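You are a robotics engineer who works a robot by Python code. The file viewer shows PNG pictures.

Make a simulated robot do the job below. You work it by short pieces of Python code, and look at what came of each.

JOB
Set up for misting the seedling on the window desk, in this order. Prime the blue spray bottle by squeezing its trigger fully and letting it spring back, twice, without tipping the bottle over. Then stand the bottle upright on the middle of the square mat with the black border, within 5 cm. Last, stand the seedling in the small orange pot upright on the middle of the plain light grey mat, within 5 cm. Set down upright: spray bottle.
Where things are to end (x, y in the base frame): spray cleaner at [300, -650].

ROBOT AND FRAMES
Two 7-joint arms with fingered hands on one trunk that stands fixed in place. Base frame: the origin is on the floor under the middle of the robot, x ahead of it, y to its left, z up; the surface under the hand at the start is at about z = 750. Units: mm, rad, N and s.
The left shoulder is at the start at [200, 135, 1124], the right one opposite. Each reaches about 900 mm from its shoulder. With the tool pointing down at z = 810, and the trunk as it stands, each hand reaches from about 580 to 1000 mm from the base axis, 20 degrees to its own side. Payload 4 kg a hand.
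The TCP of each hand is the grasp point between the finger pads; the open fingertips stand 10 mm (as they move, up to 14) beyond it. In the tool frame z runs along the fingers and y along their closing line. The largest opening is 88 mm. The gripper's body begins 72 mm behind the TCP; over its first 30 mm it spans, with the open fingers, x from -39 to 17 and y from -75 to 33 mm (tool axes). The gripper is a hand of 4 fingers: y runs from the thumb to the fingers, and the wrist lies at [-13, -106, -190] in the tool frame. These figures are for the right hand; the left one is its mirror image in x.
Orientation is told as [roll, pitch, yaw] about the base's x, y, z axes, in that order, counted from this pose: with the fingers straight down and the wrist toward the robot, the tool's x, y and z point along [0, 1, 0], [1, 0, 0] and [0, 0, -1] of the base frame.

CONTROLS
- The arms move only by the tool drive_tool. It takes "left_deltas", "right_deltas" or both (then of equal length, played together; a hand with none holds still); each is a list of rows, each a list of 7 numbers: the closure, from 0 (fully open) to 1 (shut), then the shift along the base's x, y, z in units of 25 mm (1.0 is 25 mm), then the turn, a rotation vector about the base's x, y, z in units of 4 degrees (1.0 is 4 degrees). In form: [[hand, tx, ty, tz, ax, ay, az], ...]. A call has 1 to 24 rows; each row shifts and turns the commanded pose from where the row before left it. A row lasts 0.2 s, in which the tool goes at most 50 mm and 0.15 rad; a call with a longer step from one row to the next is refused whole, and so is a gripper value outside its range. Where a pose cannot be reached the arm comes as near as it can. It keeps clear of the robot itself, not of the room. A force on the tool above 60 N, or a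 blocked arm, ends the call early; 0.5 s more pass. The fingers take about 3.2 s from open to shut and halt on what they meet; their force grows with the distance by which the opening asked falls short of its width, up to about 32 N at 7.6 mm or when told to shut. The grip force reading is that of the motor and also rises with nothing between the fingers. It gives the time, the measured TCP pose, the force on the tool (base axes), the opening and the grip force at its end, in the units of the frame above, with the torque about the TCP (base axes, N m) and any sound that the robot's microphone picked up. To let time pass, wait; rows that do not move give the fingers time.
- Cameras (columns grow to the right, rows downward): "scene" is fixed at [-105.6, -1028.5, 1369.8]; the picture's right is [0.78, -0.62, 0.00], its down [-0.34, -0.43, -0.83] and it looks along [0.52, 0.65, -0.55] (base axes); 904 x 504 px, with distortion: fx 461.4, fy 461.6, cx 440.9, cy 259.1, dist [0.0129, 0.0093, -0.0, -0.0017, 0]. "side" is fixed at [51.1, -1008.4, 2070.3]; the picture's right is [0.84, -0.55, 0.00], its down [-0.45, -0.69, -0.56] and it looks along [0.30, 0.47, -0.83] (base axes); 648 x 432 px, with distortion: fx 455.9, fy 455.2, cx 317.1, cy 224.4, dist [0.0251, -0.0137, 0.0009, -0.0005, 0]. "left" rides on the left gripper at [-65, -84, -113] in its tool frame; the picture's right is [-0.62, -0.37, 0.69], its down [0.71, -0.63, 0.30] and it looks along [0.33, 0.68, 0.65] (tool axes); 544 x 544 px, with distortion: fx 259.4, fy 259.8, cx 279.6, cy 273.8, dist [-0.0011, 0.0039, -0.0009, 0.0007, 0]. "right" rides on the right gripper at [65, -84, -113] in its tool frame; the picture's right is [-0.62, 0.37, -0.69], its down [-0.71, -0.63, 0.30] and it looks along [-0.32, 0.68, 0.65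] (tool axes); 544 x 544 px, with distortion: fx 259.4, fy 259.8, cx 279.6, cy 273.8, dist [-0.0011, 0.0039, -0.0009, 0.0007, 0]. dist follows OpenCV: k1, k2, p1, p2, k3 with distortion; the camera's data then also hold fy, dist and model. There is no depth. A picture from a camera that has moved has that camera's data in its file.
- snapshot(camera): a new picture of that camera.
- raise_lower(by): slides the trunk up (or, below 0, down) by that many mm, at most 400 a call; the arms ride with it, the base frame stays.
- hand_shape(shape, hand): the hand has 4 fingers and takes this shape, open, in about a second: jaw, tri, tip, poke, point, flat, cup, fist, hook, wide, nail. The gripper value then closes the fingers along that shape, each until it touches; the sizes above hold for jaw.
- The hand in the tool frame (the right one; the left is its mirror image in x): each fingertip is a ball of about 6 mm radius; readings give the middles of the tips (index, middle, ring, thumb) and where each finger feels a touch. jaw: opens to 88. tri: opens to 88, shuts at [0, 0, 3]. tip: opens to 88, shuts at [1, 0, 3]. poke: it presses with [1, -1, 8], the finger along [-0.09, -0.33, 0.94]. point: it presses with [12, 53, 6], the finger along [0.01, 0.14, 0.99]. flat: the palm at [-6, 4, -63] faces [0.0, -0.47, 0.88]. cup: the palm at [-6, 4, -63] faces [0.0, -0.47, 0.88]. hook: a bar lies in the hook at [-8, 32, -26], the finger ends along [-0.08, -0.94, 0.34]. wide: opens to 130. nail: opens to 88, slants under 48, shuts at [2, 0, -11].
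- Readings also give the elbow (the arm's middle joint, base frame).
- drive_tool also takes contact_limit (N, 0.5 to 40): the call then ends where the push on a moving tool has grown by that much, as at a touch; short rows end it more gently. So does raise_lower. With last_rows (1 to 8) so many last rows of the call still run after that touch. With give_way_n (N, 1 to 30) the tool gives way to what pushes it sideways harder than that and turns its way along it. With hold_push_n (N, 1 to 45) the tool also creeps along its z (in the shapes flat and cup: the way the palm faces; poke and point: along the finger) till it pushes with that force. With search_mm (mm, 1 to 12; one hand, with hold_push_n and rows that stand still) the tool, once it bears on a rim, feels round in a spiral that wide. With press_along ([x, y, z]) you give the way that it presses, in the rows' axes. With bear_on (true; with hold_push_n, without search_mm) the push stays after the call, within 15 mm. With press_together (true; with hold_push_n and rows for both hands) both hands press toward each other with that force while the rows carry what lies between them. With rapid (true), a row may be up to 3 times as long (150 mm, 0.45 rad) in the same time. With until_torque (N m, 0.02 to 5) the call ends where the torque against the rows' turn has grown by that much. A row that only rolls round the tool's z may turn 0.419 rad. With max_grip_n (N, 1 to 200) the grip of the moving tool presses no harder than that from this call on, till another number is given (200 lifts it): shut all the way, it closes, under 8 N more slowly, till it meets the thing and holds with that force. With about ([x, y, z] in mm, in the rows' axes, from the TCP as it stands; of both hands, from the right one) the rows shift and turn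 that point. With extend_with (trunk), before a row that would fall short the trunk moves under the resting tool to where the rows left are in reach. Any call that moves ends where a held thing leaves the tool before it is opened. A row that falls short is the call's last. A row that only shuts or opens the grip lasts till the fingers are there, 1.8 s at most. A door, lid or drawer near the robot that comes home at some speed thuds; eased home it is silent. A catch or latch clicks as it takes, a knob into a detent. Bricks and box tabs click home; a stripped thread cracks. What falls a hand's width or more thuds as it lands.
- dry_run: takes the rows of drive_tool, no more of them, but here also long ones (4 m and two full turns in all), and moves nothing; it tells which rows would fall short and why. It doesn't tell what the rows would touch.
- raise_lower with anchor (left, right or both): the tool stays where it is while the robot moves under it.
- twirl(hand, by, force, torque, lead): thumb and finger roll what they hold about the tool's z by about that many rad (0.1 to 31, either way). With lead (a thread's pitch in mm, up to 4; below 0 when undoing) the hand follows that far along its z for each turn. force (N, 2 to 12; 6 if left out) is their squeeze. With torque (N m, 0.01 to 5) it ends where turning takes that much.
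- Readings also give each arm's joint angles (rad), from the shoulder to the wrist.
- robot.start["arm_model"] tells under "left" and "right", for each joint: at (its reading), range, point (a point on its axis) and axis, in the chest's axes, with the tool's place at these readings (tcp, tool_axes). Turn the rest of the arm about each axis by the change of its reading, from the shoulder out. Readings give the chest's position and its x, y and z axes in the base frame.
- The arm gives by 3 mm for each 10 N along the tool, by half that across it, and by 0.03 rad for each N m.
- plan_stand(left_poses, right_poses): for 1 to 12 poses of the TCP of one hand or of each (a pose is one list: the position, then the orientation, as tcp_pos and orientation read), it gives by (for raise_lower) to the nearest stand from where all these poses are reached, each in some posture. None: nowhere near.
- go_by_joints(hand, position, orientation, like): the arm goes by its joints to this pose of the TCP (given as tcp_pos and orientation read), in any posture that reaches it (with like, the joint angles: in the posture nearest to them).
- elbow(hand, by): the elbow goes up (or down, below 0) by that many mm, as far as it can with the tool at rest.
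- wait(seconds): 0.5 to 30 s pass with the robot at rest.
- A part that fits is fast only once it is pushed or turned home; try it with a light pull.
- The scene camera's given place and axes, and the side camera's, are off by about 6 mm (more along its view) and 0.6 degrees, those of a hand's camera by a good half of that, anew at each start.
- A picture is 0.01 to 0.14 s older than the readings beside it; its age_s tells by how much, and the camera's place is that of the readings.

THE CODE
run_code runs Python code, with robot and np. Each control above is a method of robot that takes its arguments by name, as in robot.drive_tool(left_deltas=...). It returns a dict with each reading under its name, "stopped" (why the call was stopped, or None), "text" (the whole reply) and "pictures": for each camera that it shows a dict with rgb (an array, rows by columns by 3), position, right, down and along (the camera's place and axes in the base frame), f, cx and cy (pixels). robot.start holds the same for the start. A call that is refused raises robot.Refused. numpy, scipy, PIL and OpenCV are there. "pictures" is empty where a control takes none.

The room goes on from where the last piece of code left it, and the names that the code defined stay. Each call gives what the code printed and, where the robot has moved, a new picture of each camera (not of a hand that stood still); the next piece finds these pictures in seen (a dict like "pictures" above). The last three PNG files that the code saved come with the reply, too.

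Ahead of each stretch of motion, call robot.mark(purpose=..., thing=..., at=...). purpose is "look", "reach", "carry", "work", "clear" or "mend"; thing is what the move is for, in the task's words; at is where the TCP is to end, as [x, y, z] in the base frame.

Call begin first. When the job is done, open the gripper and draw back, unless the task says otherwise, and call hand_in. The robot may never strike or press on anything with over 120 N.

Request:
begin()

```text
The code runs in /workdir/runs/start0.
time: 0.0
left_tcp_pos: [524.1, -18.5, 1017.9]
left_orientation: [0.001, 0.001, 0.0]
left_contact_force: [-0.7, 0.3, -0.1]
left_moment: [-0.01, -0.01, -0.03]
left_width: 87.7
left_finger_force: 0.0
left_shape: jaw
left_fingertips: [[-4.7, 49.4, 1.6], [9.5, 50.2, 3.7], [23.6, 50.2, -0.3], [0.9, -49.7, 0.7]]
left_joint angles: [0.162, 0.171, 0.782, 2.546, -1.785, 0.466, 2.253]
left_elbow: [288.3, 124.4, 1475.1]
right_tcp_pos: [412.7, -371.5, 1005.2]
right_orientation: [0.0, 0.002, 0.0]
right_contact_force: [0.1, 0.5, 0.7]
right_moment: [-0.02, -0.01, 0.05]
right_width: 87.7
right_finger_force: 0.1
right_shape: jaw
right_fingertips: [[4.9, 49.2, 1.5], [-8.9, 50.2, 3.2], [-22.8, 50.0, -0.6], [0.9, -50.1, 0.8]]
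right_joint angles: [0.681, 0.216, -0.532, 2.527, 1.407, 0.712, -2.44]
right_elbow: [273.3, -217.7, 1467.3]
trunk travel left (down, up): [-579.0, 191.0]
chest position: [201.2, 0.2, 1124.0]
chest axes: [[1.0, 0.0004, -0.0011], [-0.0004, 1.0, 0.0003], [0.0011, -0.0003, 1.0]]
at 0 s; pictures: scene, right, left, side
```

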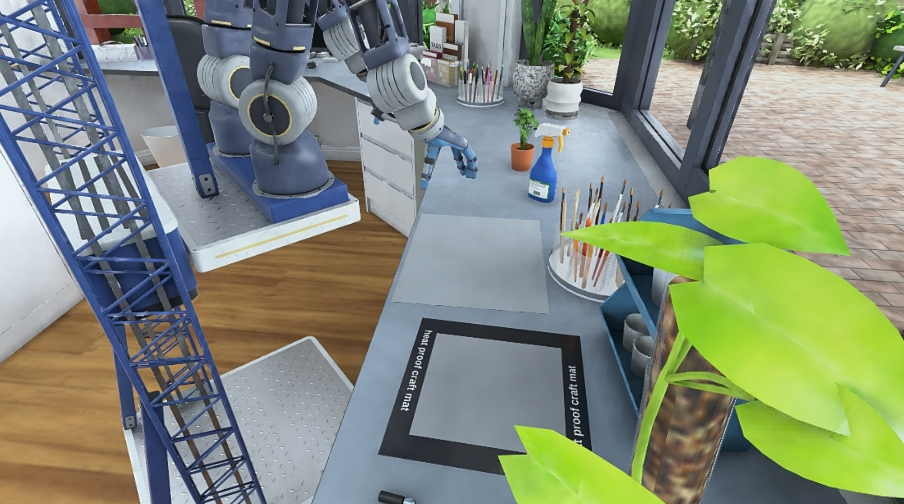

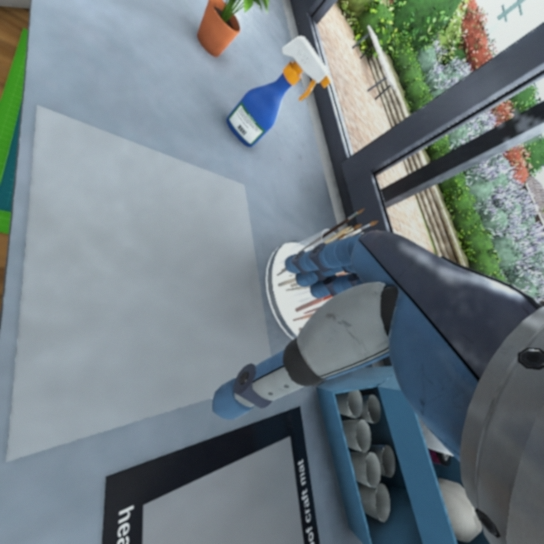

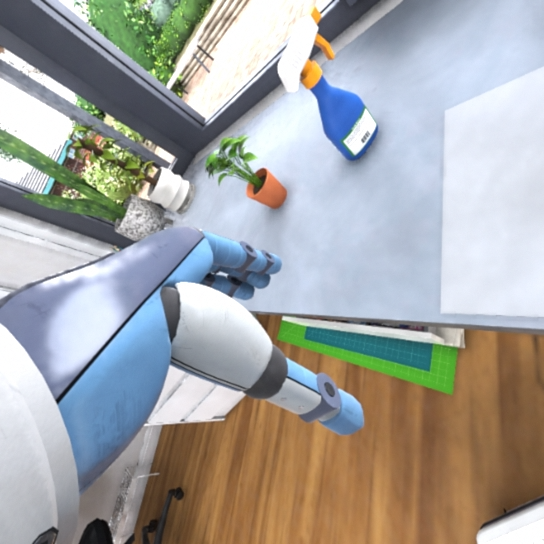

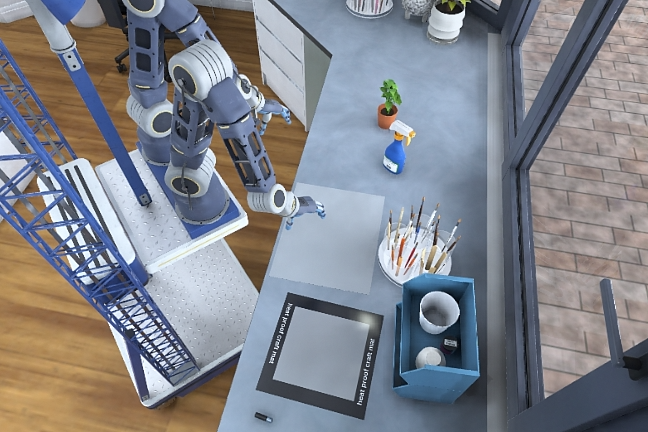

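```python
import cv2, json
from PIL import Image
S=robot.start
print(S.keys())
for k,v in S['pictures'].items():
    print(k,{a:(b if a!='rgb' else b.shape) for a,b in v.items()})
print(json.dumps(S['arm_model'],default=lambda o:np.array(o).tolist()))
P0=S['pictures']
def crop(p,box,s,name):
    im=Image.fromarray(np.asarray(p['rgb']).astype(np.uint8)).crop(box)
    im=im.resize((int(im.width*s),int(im.height*s)),Image.BICUBIC); im.save(name)
crop(P0['scene'],(490,95,600,215),8,'a.png')
crop(P0['left'],(260,0,400,170),6,'b.png')
crop(P0['right'],(190,0,350,160),6,'c.png')
```

```text
dict_keys(['stopped', 'text', 'time', 'left_tcp_pos', 'left_orientation', 'left_contact_force', 'left_moment', 'left_width', 'left_finger_force', 'left_shape', 'left_fingertips', 'left_joint angles', 'left_elbow', 'right_tcp_pos', 'right_orientation', 'right_contact_force', 'right_moment', 'right_width', 'right_finger_force', 'right_shape', 'right_fingertips', 'right_joint angles', 'right_elbow', 'trunk travel left (down, up)', 'chest position', 'chest axes', 'pictures', 'arm_model'])
scene {'position': array([ -105.6, -1028.5,  1369.8]), 'right': array([ 0.7838, -0.6211,  0.    ]), 'down': array([-0.3432, -0.4332, -0.8334]), 'along': array([ 0.5176,  0.6532, -0.5527]), 'f': 461.4, 'cx': 440.9, 'cy': 259.1, 'fy': 461.6, 'dist': array([ 0.0129,  0.0093, -0.    , -0.0017,  0.    ]), 'model': 'radial', 'age_s': 0.102, 'rgb': (504, 904, 3)}
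right {'position': array([ 327.3, -306.3, 1118.4]), 'right': array([ 0.3701, -0.6205,  0.6914]), 'down': array([-0.6297, -0.7147, -0.3044]), 'along': array([ 0.6831, -0.3227, -0.6552]), 'f': 259.4, 'cx': 279.6, 'cy': 273.8, 'fy': 259.8, 'dist': array([-0.0011,  0.0039, -0.0009,  0.0007,  0.    ]), 'model': 'radial', 'age_s': 0.112, 'rgb': (544, 544, 3)}
left {'position': array([ 439.8,  -83.6, 1130.8]), 'right': array([-0.3677, -0.6207, -0.6925]), 'down': array([-0.6307,  0.7137, -0.3049]), 'along': array([ 0.6834,  0.3246, -0.6539]), 'f': 259.4, 'cx': 279.6, 'cy': 273.8, 'fy': 259.8, 'dist': array([-0.0011,  0.0039, -0.0009,  0.0007,  0.    ]), 'model': 'radial', 'age_s': 0.12, 'rgb': (544, 544, 3)}
side {'position': array([   51.1, -1008.4,  2070.3]), 'right': array([ 0.8383, -0.5451,  0.    ]), 'down': array([-0.4519, -0.695 , -0.5592]), 'along': array([ 0.3048,  0.4688, -0.829 ]), 'f': 455.9, 'cx': 317.1, 'cy': 224.4, 'fy': 455.2, 'dist': array([ 0.0251, -0.0137,  0.0009, -0.0005,  0.    ]), 'model': 'radial', 'age_s': 0.107, 'rgb': (432, 648, 3)}
{"left": {"at": [0.16162, 0.17034, 0.78191, 2.54731, -1.7853, 0.46635, 2.25252], "range": [[-2.16421, 2.16421], [-1.46608, 2.05949], [-2.56563, 2.56563], [0.03491, 2.56563], [-2.86234, 2.86234], [-2.00713, 2.00713], [-3.00197, 3.00197]], "point": [[-1.1, 135.3, -149.5], [-1.3, 135.3, 0.5], [16.7, 138.3, 107.0], [88.4, 123.7, 351.3], [148.4, 70.6, 277.7], [216.3, -5.3, 85.7], [258.5, -5.3, 29.9]], "axis": [[-0.0011, 0.0003, 1.0], [-0.1609, 0.987, -0.0005], [-0.1661, -0.0275, -0.9857], [0.5714, 0.812, -0.119], [-0.3124, 0.3493, 0.8834], [0.6198, -0.6298, 0.4682], [-0.6027, 0.0001, 0.798]], "slides": [false, false, false, false, false, false, false], "tcp": [322.4, -17.9, -103.9], "tool_axes": [[-0.0003, 1.0, -0.0003], [1.0, 0.0003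, 0.0011], [0.0011, -0.0003, -1.0]]}, "right": {"at": [0.68103, 0.21677, -0.53198, 2.52654, 1.40656, 0.71297, -2.43927], "range": [[-2.16421, 2.16421], [-1.46608, 2.05949], [-2.56563, 2.56563], [0.03491, 2.56563], [-2.86234, 2.86234], [-2.00713, 2.00713], [-3.00197, 3.00197]], "point": [[-1.1, -134.7, -149.5], [-1.3, -134.7, 0.5], [16.7, -149.3, 106.2], [71.0, -217.6, 345.8], [90.5, -291.6, 268.5], [103.0, -383.5, 72.0], [145.2, -383.5, 16.1]], "axis": [[0.0011, -0.0003, -1.0], [0.6296, 0.7769, 0.0005], [0.166, -0.1351, 0.9768], [0.9275, 0.3577, -0.1081], [0.0576, -0.4227, -0.9044], [0.5159, -0.763, 0.3895], [0.6026, 0.0, -0.798]], "slides": [false, false, false, false, false, false, false], "tcp": [209.1, -370.9, -117.7], "tool_axes": [[-0.0004, 1.0, -0.0002], [1.0, 0.0004, 0.001], [0.001, -0.0002, -1.0]]}}
at 0 s; pictures: a.png, b.png, c.png
```

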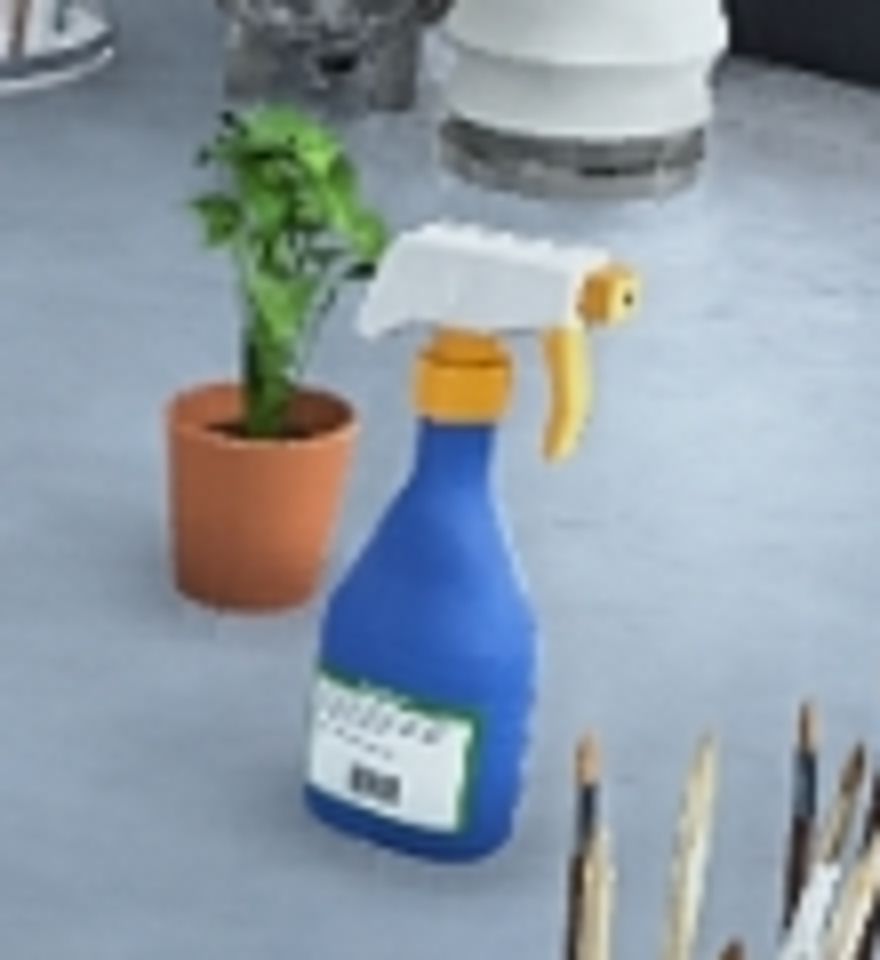

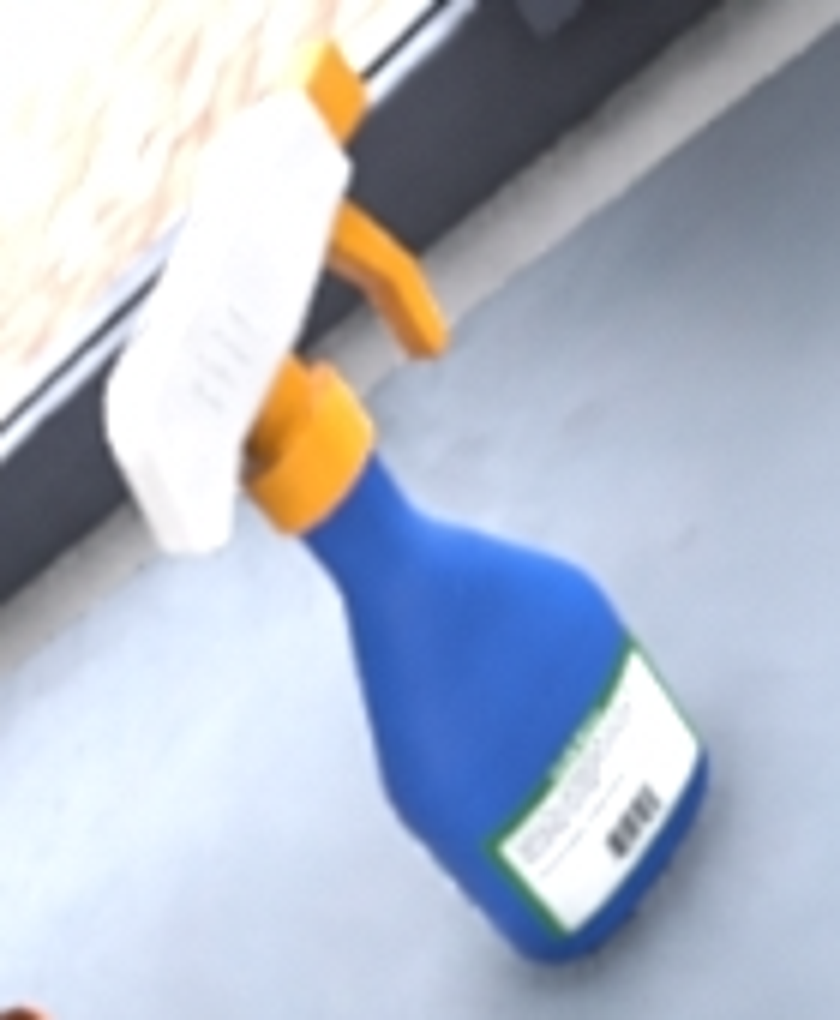

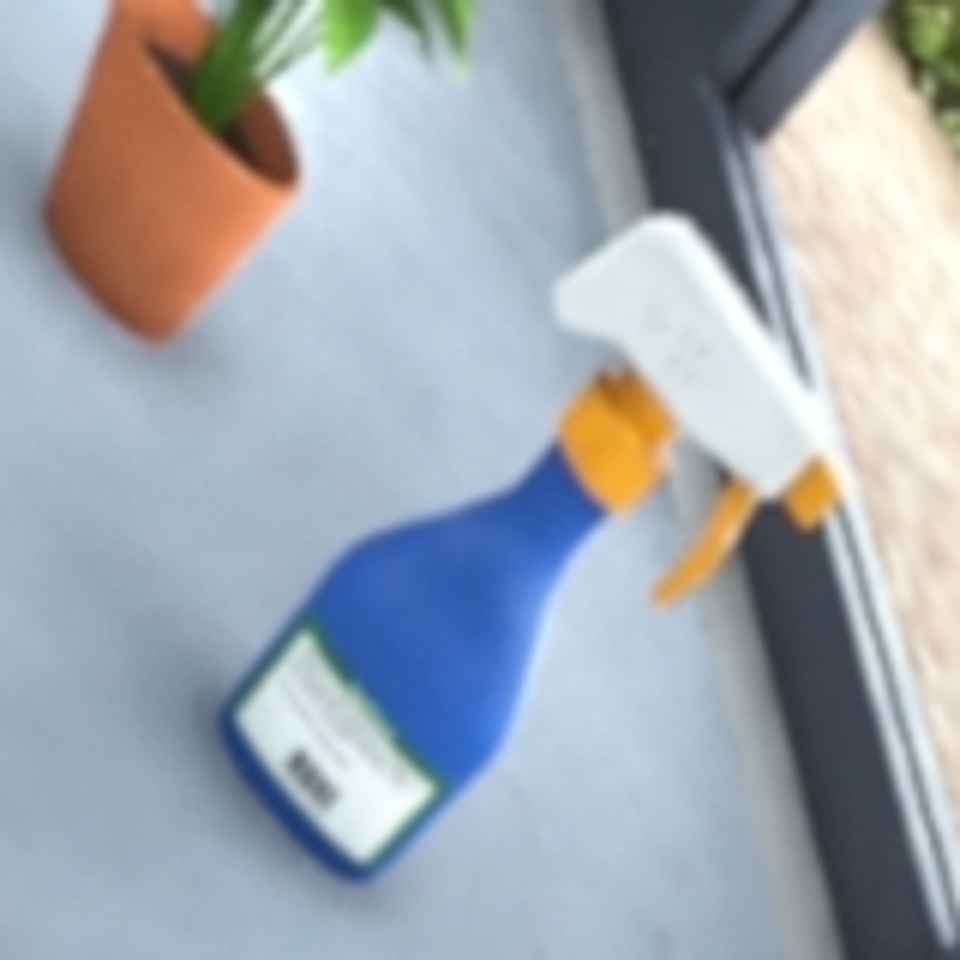

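```python
def K(p): return np.array([[p['f'],0,p['cx']],[0,p['fy'],p['cy']],[0,0,1.]])
def Rm(p):
    R=np.array([p['right'],p['down'],p['along']],float)
    u,s,vt=np.linalg.svd(R); return u@vt
def ray(p,uv):
    n=cv2.undistortPoints(np.array([[uv]],float),K(p),np.array(p['dist'],float))[0,0]
    d=Rm(p).T@np.array([n[0],n[1],1]); return np.array(p['position'],float),d/np.linalg.norm(d)
def proj(p,X):
    X=np.atleast_2d(np.array(X,float)); c=(X-p['position'])@Rm(p).T
    return cv2.projectPoints(c,np.zeros(3),np.zeros(3),K(p),np.array(p['dist'],float))[0][:,0]
def onz(p,uv,z):
    o,d=ray(p,uv); return o+d*(z-o[2])/d[2]
def tri(obs):
    A=np.zeros((3,3));b=np.zeros(3);rs=[]
    for p,uv in obs:
        o,d=ray(p,uv);M=np.eye(3)-np.outer(d,d);A+=M;b+=M@o;rs.append((o,M))
    X=np.linalg.solve(A,b); return X,[round(float(np.linalg.norm(M@(X-o))),1) for o,M in rs]
np.set_printoptions(precision=2,suppress=True)
sc,le,ri,si=P0['scene'],P0['left'],P0['right'],P0['side']
a=lambda x,y:(sc,(490+x/8-.5,95+y/8-.5))
b=lambda x,y:(le,(260+x/6-.5,y/6-.5))
c=lambda x,y:(ri,(190+x/6-.5,y/6-.5))
print('trig tip',tri([a(553,460),b(428,352),c(663,600)]))
print('trig top',tri([a(565,330),b(338,225),c(742,487)]))
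print('trig knee',tri([a(572,400),b(392,275),c(708,560)]))
print('nozzle',tri([a(610,293),b(328,85),c(815,490)]))
print('collar',tri([a(463,383),b(308,450),c(610,447)]))
print('tail',tri([a(368,330),b(190,548),c(557,305)]))
print('barcode',tri([a(375,783),b(635,823),c(312,780)]))
print('label TL',tri([a(316,675),b(497,845),c(305,628)]))
print('label TR',tri([a(472,720),b(636,652),c(438,785)]))
print('label BR',tri([a(458,830),b(698,750),c(365,862)]))
print('label BL',tri([a(310,785),b(568,932),c(237,715)]))
for n,o in dict(m1=[(sc,(420,213)),(ri,(38,105)),(le,(441,313)),(si,(296,182))],m2=[(sc,(539,221)),(ri,(244,185)),(le,(445,110)),(si,(384,197))],m3=[(sc,(548,313)),(si,(369,294))],m4=[(sc,(393,301)),(ri,(7,460)),(si,(270,276))],
  k1=[(sc,(422,318)),(ri,(106,476)),(si,(288,292))],k2=[(sc,(580,336)),(ri,(299,407)),(si,(383,315))],k4=[(sc,(378,454)),(si,(256,390))]).items():
    print(n,tri(o),[onz(p,uv,750) for p,uv in o])
print(onz(si,(364,419),750))
crop(si,(360,70,440,190),8,'a.png')
crop(le,(190,120,310,230),8,'b.png')
crop(ri,(170,0,290,80),8,'c.png')
```

```text
trig tip (array([ 933.33, -250.92,  901.3 ]), [1.6, 4.4, 4.9])
trig top (array([ 931.56, -246.9 ,  944.01]), [4.5, 6.6, 5.4])
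trig knee (array([ 934.53, -253.29,  921.85]), [2.6, 4.9, 4.4])
nozzle (array([ 933.02, -262.78,  962.28]), [3.2, 4.8, 5.2])
collar (array([ 928.  , -209.57,  916.9 ]), [3.3, 5.2, 4.7])
tail (array([ 921.49, -170.96,  928.95]), [1.4, 2.3, 2.7])
barcode (array([ 900.52, -213.  ,  769.16]), [5.0, 7.9, 5.4])
label TL (array([ 903.35, -178.  ,  802.02]), [3.2, 5.7, 5.5])
label TR (array([ 912.46, -244.55,  802.91]), [4.6, 8.3, 6.1])
label BR (array([ 913.31, -244.5 ,  758.08]), [4.7, 8.1, 5.6])
label BL (array([ 906.07, -178.1 ,  755.68]), [3.8, 6.9, 6.2])
m1 (array([570.06, -69.31, 753.96]), [7.1, 3.9, 10.0, 6.4]) [array([576.13, -71.96, 750.  ]), array([577.14, -67.11, 750.  ]), array([560.96, -67.85, 750.  ]), array([574.73, -58.84, 750.  ])]
m2 (array([ 806.68, -303.5 ,  748.98]), [9.9, 3.2, 6.7, 9.5]) [array([ 807.2 , -315.26,  750.  ]), array([ 810.39, -302.53,  750.  ]), array([ 796.8 , -301.93,  750.  ]), array([ 806.43, -293.47,  750.  ])]
m3 (array([ 538.08, -574.  ,  733.15]), [5.9, 5.9]) [array([ 523.3 , -591.39,  750.  ]), array([ 529.27, -574.25,  750.  ])]
m4 (array([ 296.06, -349.68,  746.23]), [4.3, 4.6, 4.2]) [array([ 294.09, -359.36,  750.  ]), array([ 291.79, -348.77,  750.  ]), array([ 298.38, -347.95,  750.  ])]
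k1 (array([ 315.08, -432.31,  745.89]), [4.4, 3.2, 6.0]) [array([ 309.88, -442.22,  750.  ]), array([ 312.37, -432.4 ,  750.  ]), array([ 317.98, -428.62,  750.  ])]
k2 (array([ 520.81, -664.54,  748.08]), [9.2, 4.5, 10.5]) [array([ 518.97, -675.47,  750.  ]), array([ 515.13, -663.11,  750.  ]), array([ 523.07, -654.38,  750.  ])]
k4 (array([  88.81, -626.73,  714.6 ]), [1.1, 1.1]) [array([  77.53, -647.68,  750.  ]), array([  88.67, -637.43,  750.  ])]
[ 296.84 -863.07  750.  ]
at 0 s; pictures: a.png, b.png, c.png
```

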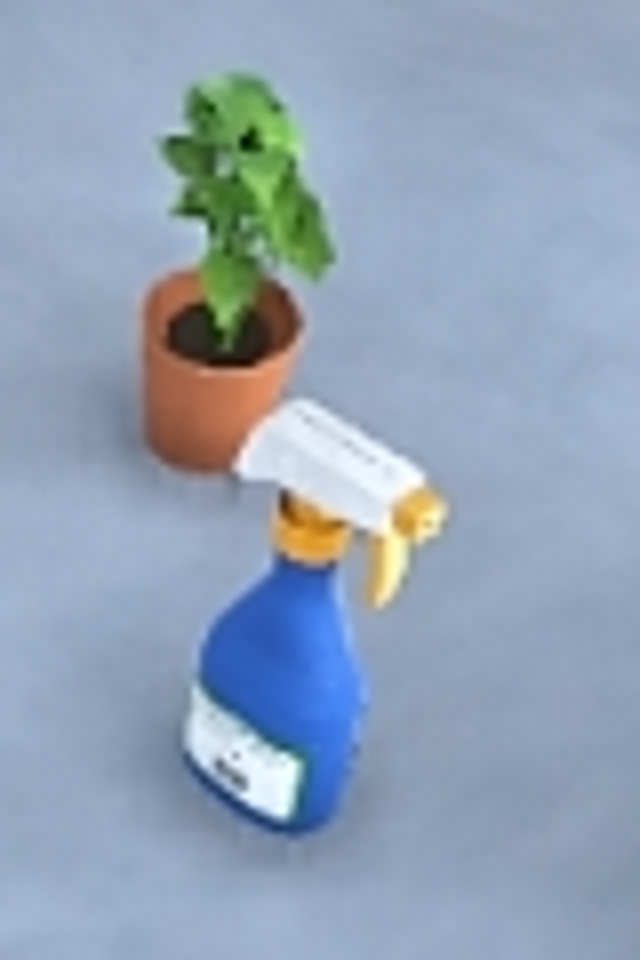

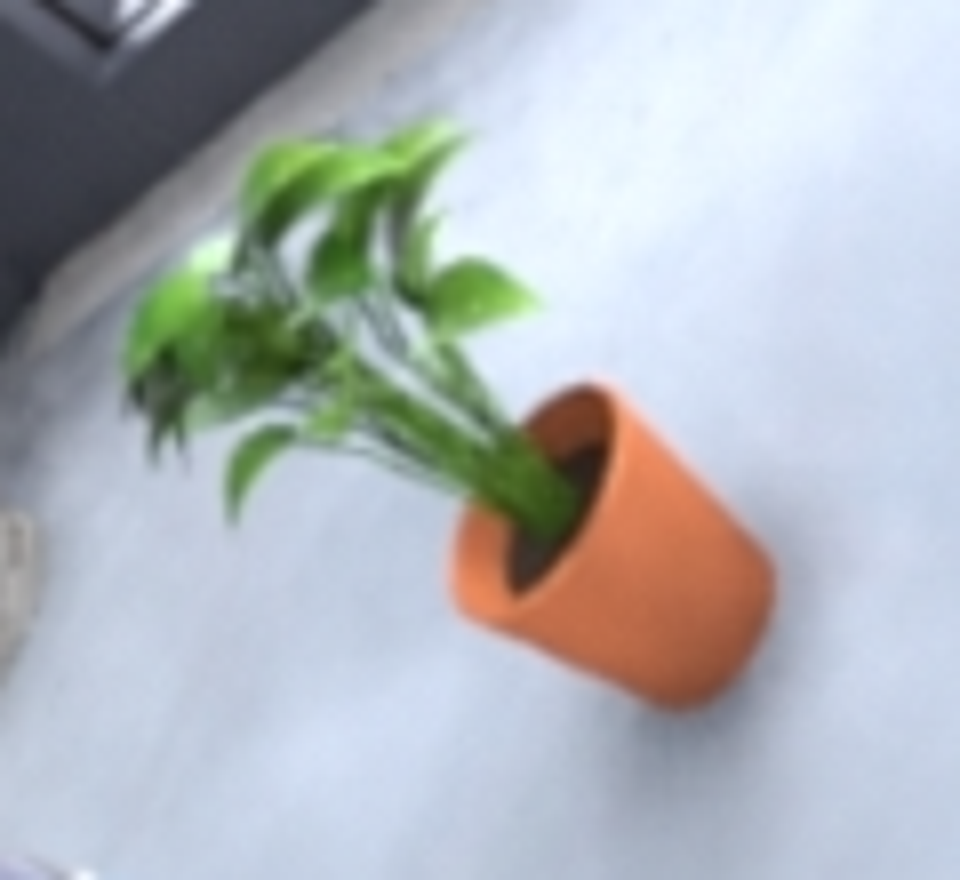

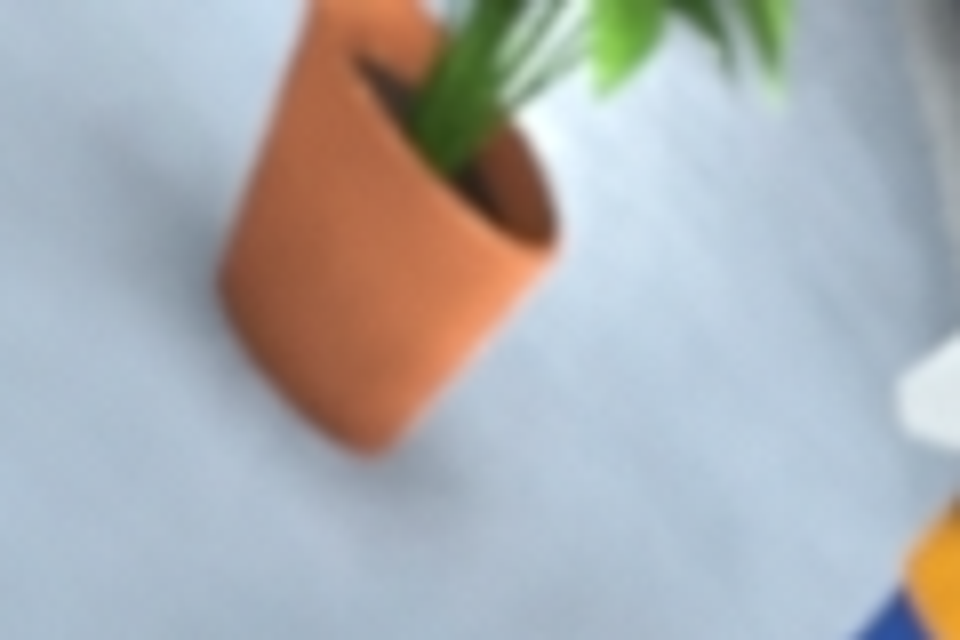

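```python
from scipy.spatial.transform import Rotation as Rot
R0=np.array([[0,1,0],[1,0,0],[0,0,-1.]]).T
def ori2R(o): return Rot.from_euler('xyz',o).as_matrix()@R0
def R2ori(R): return Rot.from_matrix(R@R0.T).as_euler('xyz')
def tips(r,h): return np.array(r[h+'_tcp_pos'])+np.array(r[h+'_fingertips'])@ori2R(r[h+'_orientation']).T
def tiles(items,name,half=12,s=10,cols=5):
    T=[]
    for lab,p,uv,marks in items:
        im=np.asarray(p['rgb']).astype(np.uint8)
        M=np.array([[s,0,half*s-uv[0]*s],[0,s,half*s-uv[1]*s]],float)
        t=cv2.warpAffine(im,M,(2*half*s,2*half*s),flags=cv2.INTER_CUBIC)
        for m in marks:
            q=M@np.array([m[0],m[1],1]); cv2.drawMarker(t,(int(round(q[0])),int(round(q[1]))),(255,0,0),cv2.MARKER_CROSS,9,1)
        cv2.putText(t,lab,(3,14),0,.5,(255,255,0),1); T.append(t)
    while len(T)%cols: T.append(T[0]*0)
    Image.fromarray(np.vstack([np.hstack(T[i:i+cols]) for i in range(0,len(T),cols)])).save(name)
OB=dict(m1=dict(scene=(420,213),right=(38,105),left=(441,313),side=(296,182)),m2=dict(scene=(539,221),right=(244,185),left=(445,110),side=(384,197)),
 m3=dict(scene=(548,313),side=(369,294)),m4=dict(scene=(393,301),right=(7,460),side=(270,276)),
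 k1=dict(scene=(422,318),right=(106,476),side=(288,292)),k2=dict(scene=(580,336),right=(299,407),side=(383,315)),k4=dict(scene=(378,454),side=(256,390)),
 i1=dict(scene=(435,333),right=(143,503),side=(295,306)),i2=dict(scene=(560,348),right=(290,436),side=(369,324)),i4=dict(scene=(408,434),side=(274,379)))
tiles([(n+' '+k,P0[k],uv,[uv]) for n,o in OB.items() for k,uv in o.items()],'a.png',half=10,s=10,cols=6)
it=[]
for k in ['scene','side']:
    for h in ['right','left']:
        q=proj(P0[k],tips(S,h)); it.append((k+h,P0[k],(q[0]+q[3])/2-[0,10],q))
tiles(it,'b.png',half=45,s=6,cols=2)
it=[]
for h in ['right','left']:
    q=proj(P0[h],tips(S,h)); it.append((h,P0[h],q[1],q)); it.append((h,P0[h],q[3],q))
tiles(it,'c.png',half=45,s=6,cols=2)
```

```text
at 0 s; pictures: a.png, b.png, c.png
```

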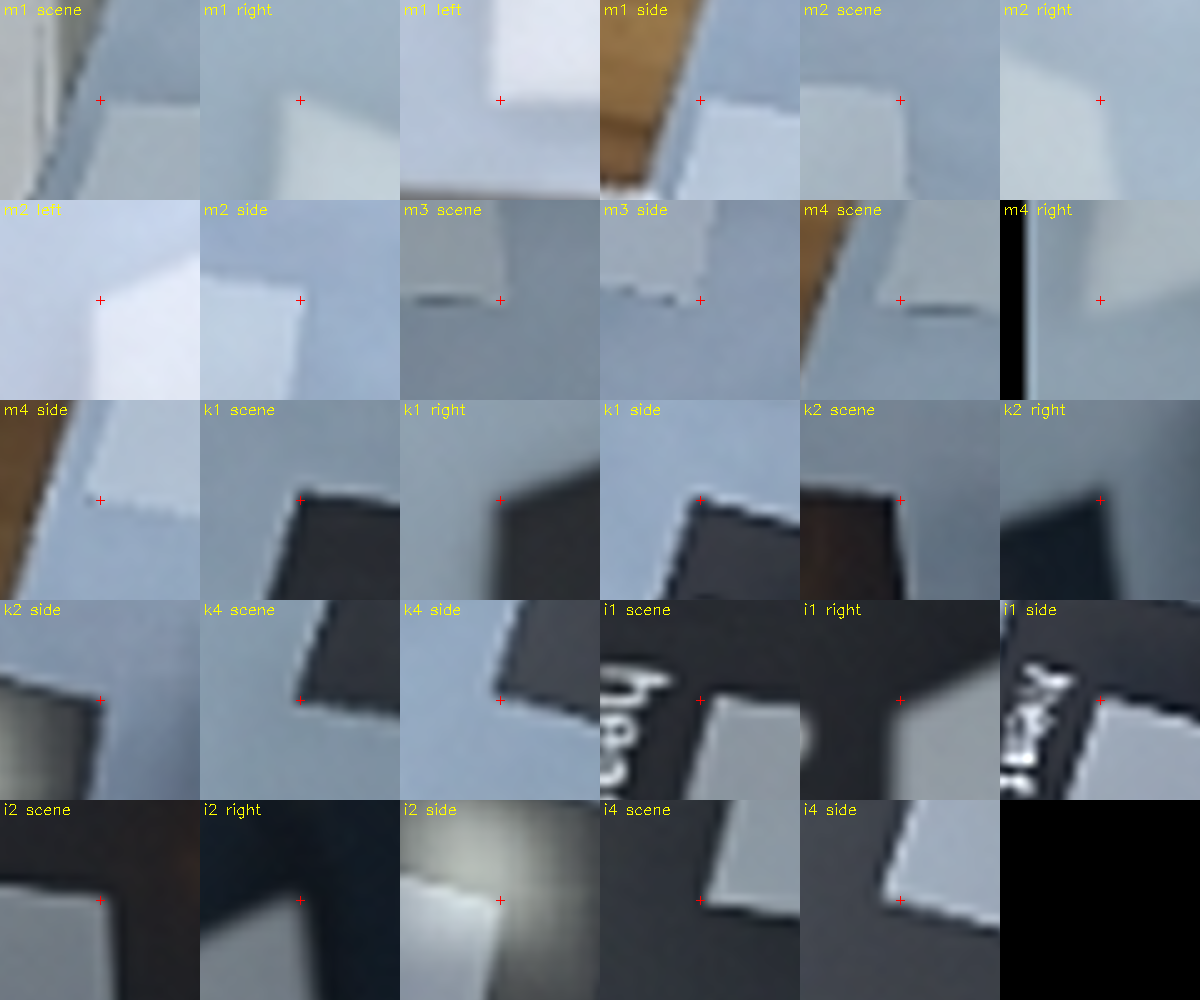

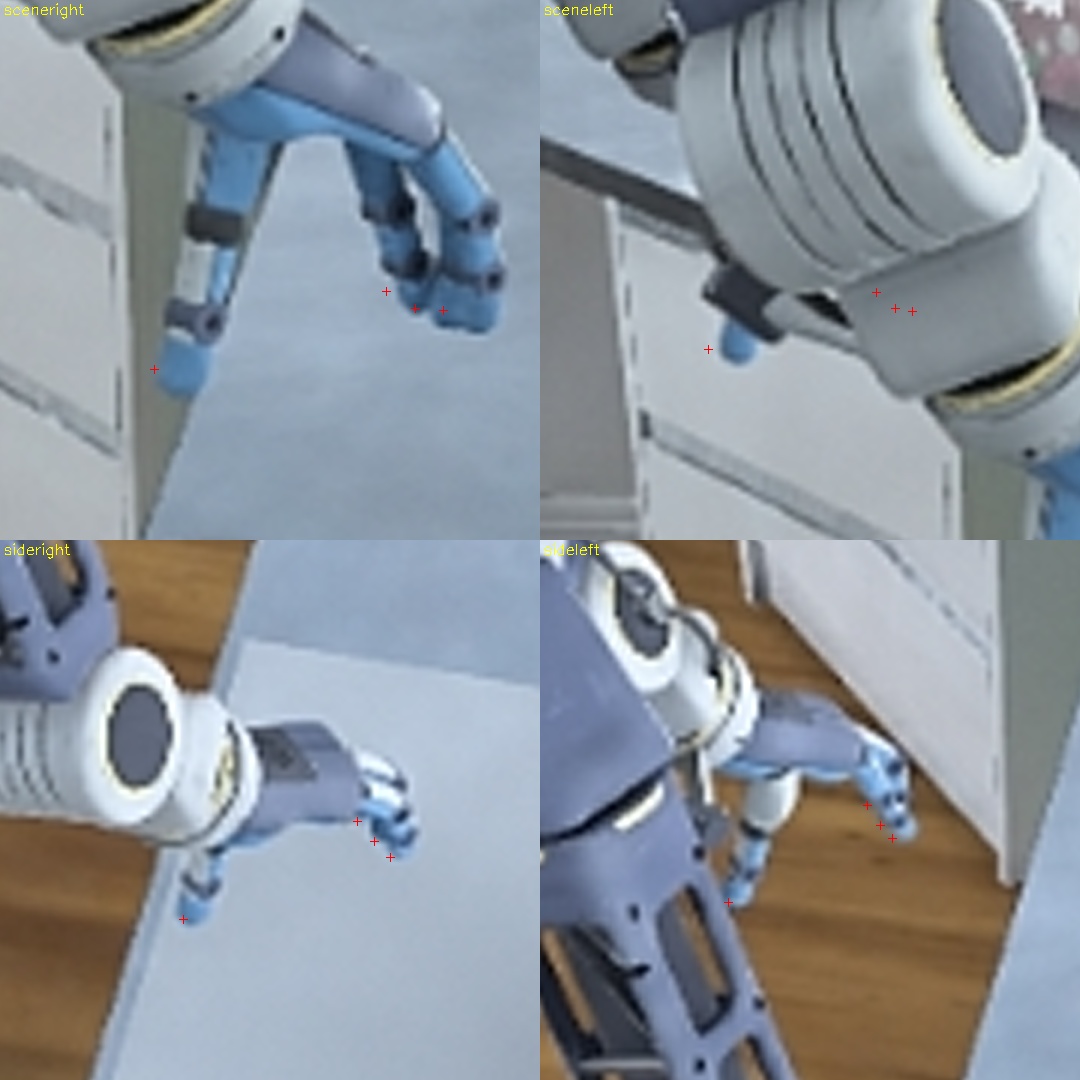

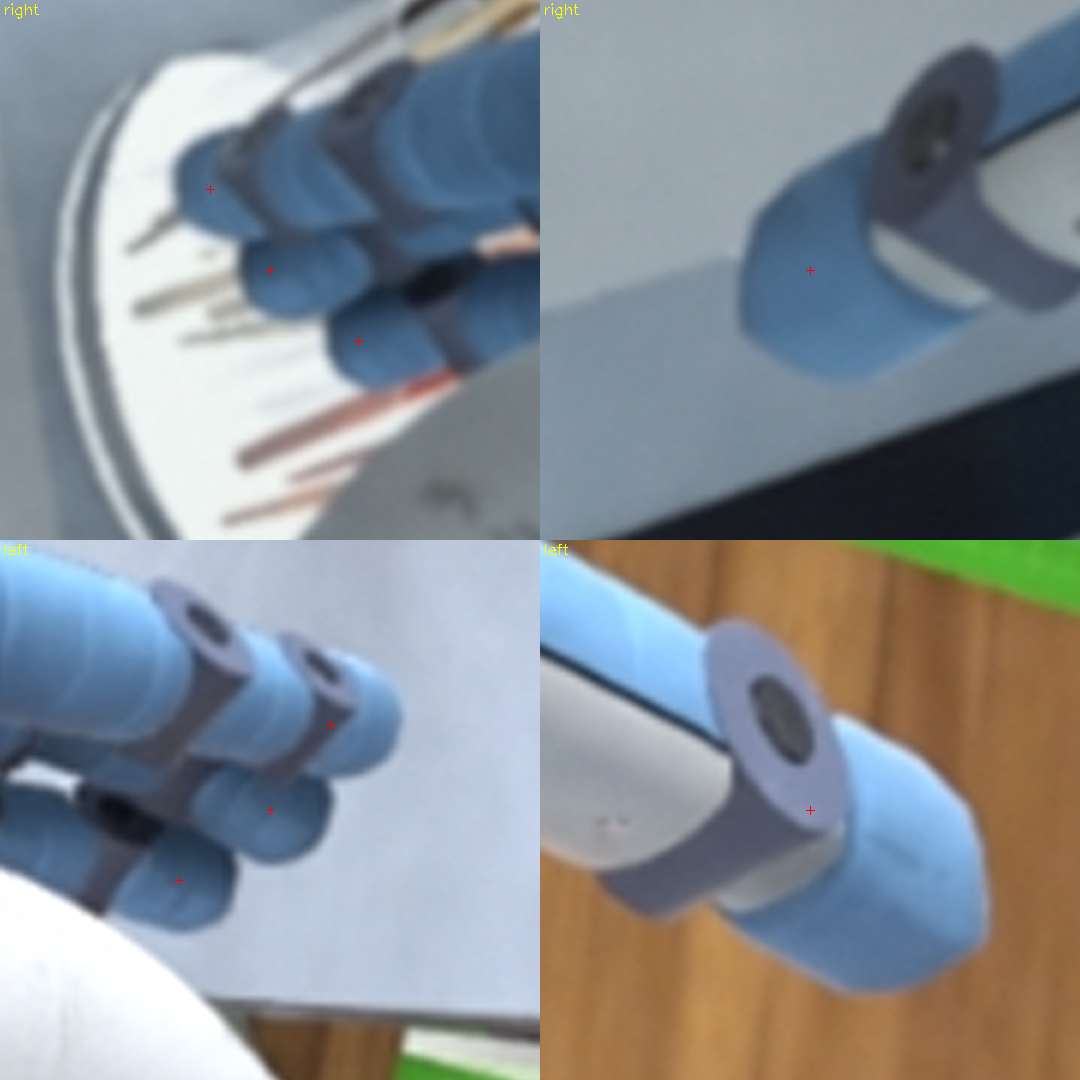

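```python
from scipy.optimize import least_squares
offs=[(1,0),(-1.7,-.8),(-1.2,0),(.3,-.3),(.5,-1),(.3,-.8),(-.7,.3),(.5,-1),(1,.3),(.2,.7),(-2.3,.3),(-1.5,1.8),(-1.3,0),(0,-1.1),(-.3,.4),(-.6,-.2),(-.5,-.5),(.5,-1.5),(.5,.2),(-.5,.2),(-.7,-.7),(1.5,-.5),(-.6,1.2),(0,-.3),(1,-.2),(.2,-1.2),(.2,0),(.5,.4),(-1.8,-.2)]
i=0;OB2={}
for n,o in OB.items():
    OB2[n]={}
    for k,uv in o.items(): OB2[n][k]=np.array(uv)+offs[i]; i+=1
d=lambda x,y:(si,(360+x/8-.5,70+y/8-.5))
def mk(A,B,C,D=None):
    o=dict(scene=a(*A)[1],left=b(*B)[1],right=c(*C)[1])
    if D:o['side']=d(*D)[1]
    return o
FB=dict(tip=mk((553,460),(428,352),(663,600),(376,606)),collar=mk((463,383),(308,450),(610,447),(311,530)),nozzle=mk((610,293),(325,88),(818,488),(420,513)),
 bar=mk((375,783),(635,823),(312,780),(231,776)),TL=mk((316,675),(497,845),(305,628),(193,685)),TR=mk((472,720),(636,652),(438,785),(303,765)),BR=mk((458,830),(698,750),(365,862),(291,820)),BL=mk((310,785),(568,932),(237,715),(187,745)))
KN=[]
for k,h,j,off,sg in [('scene','right',3,(4.5,1.3),.7),('scene','right',0,(4.8,.7),.8),('scene','right',2,(5.6,1),.8),('scene','left',3,(4.8,-.2),.7),('side','right',3,(1.8,-1.3),.7),('side','right',2,(1.8,-1.7),.7),('side','left',3,(1.7,-1.2),.7),('side','left',0,(2,-1.3),.7),
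  ('right','right',1,(3.3,-.3),2),('right','right',0,(2.5,-1),2),('right','right',2,(3.3,0),2),('right','right',3,(2.5,2.5),4),('left','left',1,(2,.3),2),('left','left',0,(3.6,-.8),2),('left','left',2,(1.5,0),2),('left','left',3,(14,13),4)]:
    X=tips(S,h)[j]; KN.append((k,X,proj(P0[k],X)[0]+off,sg))
cams=['scene','side','left','right']
def corr(p,x):
    R=Rm(p); q=dict(p); q['position']=np.array(p['position'])+R.T@x[:3]
    R2=Rot.from_rotvec(x[3:]).as_matrix()@R; q['right'],q['down'],q['along']=R2; return q
x0=np.concatenate([np.zeros(24),[751]]+[tri([(P0[k],uv) for k,uv in o.items()])[0][:2] for o in OB2.values()]+[tri([(P0[k],uv) for k,uv in o.items()])[0] for o in FB.values()])
def res(x):
    C={k:corr(P0[k],x[6*i:6*i+6]) for i,k in enumerate(cams)}; r=[]
    for i,k in enumerate(cams):
        f=1 if i<2 else .6
        r+=list(x[6*i:6*i+3]/(f*np.array([5,5,8])))+list(x[6*i+3:6*i+6]/(f*0.008))
    r.append((x[24]-751)/4); j=25
    for o in OB2.values():
        X=[x[j],x[j+1],x[24]];j+=2
        for k,uv in o.items(): r+=list((proj(C[k],X)[0]-uv)/.4)
    for o in FB.values():
        X=x[j:j+3];j+=3
        for k,uv in o.items(): r+=list((proj(C[k],X)[0]-uv)/.6)
    for k,X,uv,sg in KN: r+=list((proj(C[k],X)[0]-uv)/sg)
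    return np.array(r)
sol=least_squares(res,x0,x_scale='jac',loss='soft_l1'); x=sol.x
print(sol.cost,len(sol.fun),np.abs(sol.fun).max())
CX={k:x[6*i:6*i+6] for i,k in enumerate(cams)}
for k in cams: print(k,CX[k][:3],np.degrees(CX[k][3:]))
print('z',x[24]);j=25;PT={}
for n in OB2: PT[n]=np.r_[x[j:j+2],x[24]];j+=2
for n in FB: PT[n]=x[j:j+3];j+=3
for n in PT: print(n,PT[n])
C0={k:corr(P0[k],CX[k]) for k in cams}
print('grey',np.mean([PT['m%d'%i] for i in (1,2,3,4)],0),'black',(PT['k2']+PT['k4'])/2)
print(np.sqrt(np.diag(np.linalg.inv(sol.jac.T@sol.jac)))[[24,-21,-20,-19]])
```

```text
22.875182811412763 179 1.9939747271736983
scene [ 1.52 -2.46 13.93] [-0.08  0.68  0.29]
side [-4.09 -0.18 -7.3 ] [ 0.2   0.02 -0.05]
left [-2.55  0.35  8.35] [-0.24 -0.02  0.25]
right [-0.94 -0.06 -2.31] [-0.03  0.42  0.42]
z 751.7956509482113
m1 [568.04 -64.37 751.8 ]
m2 [ 802.45 -296.8   751.8 ]
m3 [ 520.23 -579.89  751.8 ]
m4 [ 286.25 -347.91  751.8 ]
k1 [ 308.4  -430.78  751.8 ]
k2 [ 515.78 -659.49  751.8 ]
k4 [  78.82 -638.44  751.8 ]
i1 [ 303.8  -484.16  751.8 ]
i2 [ 462.92 -659.21  751.8 ]
i4 [ 133.24 -638.95  751.8 ]
tip [ 917.85 -242.2   904.95]
collar [ 910.44 -202.34  921.02]
nozzle [ 918.41 -253.53  964.98]
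bar [ 885.47 -205.98  776.38]
TL [ 885.83 -172.19  810.15]
TR [ 897.64 -236.62  808.8 ]
BR [ 898.69 -236.59  765.28]
BL [ 888.75 -172.22  765.05]
grey [ 544.24 -322.24  751.8 ] black [ 297.3  -648.96  751.8 ]
[1.54 2.98 1.4  1.57]
at 0 s; pictures: none, as the robot has not moved
```

```python
def rect(p,O,U,V,ur,vr,s=4,grid=10,lab=''):
    us=np.arange(ur[0],ur[1],1/s);vs=np.arange(vr[1],vr[0],-1/s)
    uu,vv=np.meshgrid(us,vs);X=np.array(O,float)+uu[...,None]*np.array(U)+vv[...,None]*np.array(V)
    cc=(X-p['position'])@Rm(p).T; xn=cc[...,0]/cc[...,2];yn=cc[...,1]/cc[...,2];r2=xn*xn+yn*yn
    k1,k2,p1,p2,k3=p['dist'];f=1+k1*r2+k2*r2*r2
    mx=(xn*f+2*p1*xn*yn+p2*(r2+2*xn*xn))*p['f']+p['cx'];my=(yn*f+p1*(r2+2*yn*yn)+2*p2*xn*yn)*p['fy']+p['cy']
    t=cv2.remap(np.asarray(p['rgb']).astype(np.uint8),mx.astype(np.float32),my.astype(np.float32),cv2.INTER_CUBIC)
    g=t.copy()
    for u in range(int(np.ceil(ur[0]/grid))*grid,ur[1],grid):
        cv2.line(g,(int((u-ur[0])*s),0),(int((u-ur[0])*s),t.shape[0]),(255,0,0) if u==0 else (0,0,0),1)
    for v in range(int(np.ceil(vr[0]/grid))*grid,vr[1],grid):
        cv2.line(g,(0,int((vr[1]-v)*s)),(t.shape[1],int((vr[1]-v)*s)),(0,0,0),1)
    t=cv2.addWeighted(t,.72,g,.28,0)
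    for u in range(int(np.ceil(ur[0]/grid/2))*grid*2,ur[1],2*grid): cv2.putText(t,str(u),(int((u-ur[0])*s)-8,t.shape[0]-4),0,.38,(255,0,0),1)
    for v in range(int(np.ceil(vr[0]/grid/2))*grid*2,vr[1],2*grid): cv2.putText(t,str(v),(1,int((vr[1]-v)*s)+4),0,.38,(255,0,0),1)
    cv2.putText(t,lab,(40,14),0,.5,(255,0,255),1)
    return t
B=np.array([910.4,-202.3,0]);yawB=np.radians(9.6);nB=np.array([np.sin(yawB),-np.cos(yawB),0]);aB=np.array([np.cos(yawB),np.sin(yawB),0]);Z=np.array([0,0,1.])
Image.fromarray(np.hstack([rect(C0[k],B,nB,Z,(-60,80),(735,990),4,lab=k) for k in ['left','right']])).save('a.png')
# pot fit
def potmask(p):
    h=cv2.cvtColor(np.asarray(p['rgb']).astype(np.uint8),cv2.COLOR_RGB2HSV); return h
e=lambda x,y:(C0['left'],(190+x/8-.5,120+y/8-.5))
Xr=tri([e(535,505),(C0['scene'],a(262,413)[1]),(C0['side'],d(222,320)[1])]);print(Xr)
def circ(c,r,n=36):
    t=np.linspace(0,2*np.pi,n,endpoint=False);return np.array(c)+r*np.c_[np.cos(t),np.sin(t),0*t]
Pc=Xr[0]
pts=np.vstack([circ(Pc,38,20),circ([Pc[0],Pc[1],751],29,20)])
tiles([(k,C0[k],proj(C0[k],Pc-[0,0,25])[0],proj(C0[k],pts)) for k in cams],'b.png',half=35,s=8,cols=2)
print('top of plant',tri([e(150,340),(C0['scene'],a(270,110)[1]),(C0['side'],d(230,85)[1])]))
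print('low leaf',tri([e(540,303),(C0['scene'],a(287,345)[1]),(C0['side'],d(225,345)[1])]))
```

```text
(array([1033.85,    0.72,  826.  ]), [0.5, 0.4, 0.1])
top of plant (array([1045.29,   27.56,  942.58]), [2.3, 3.8, 4.2])
low leaf (array([986.94, -50.89, 878.51]), [3.9, 0.6, 4.2])
at 0 s; pictures: a.png, b.png
```

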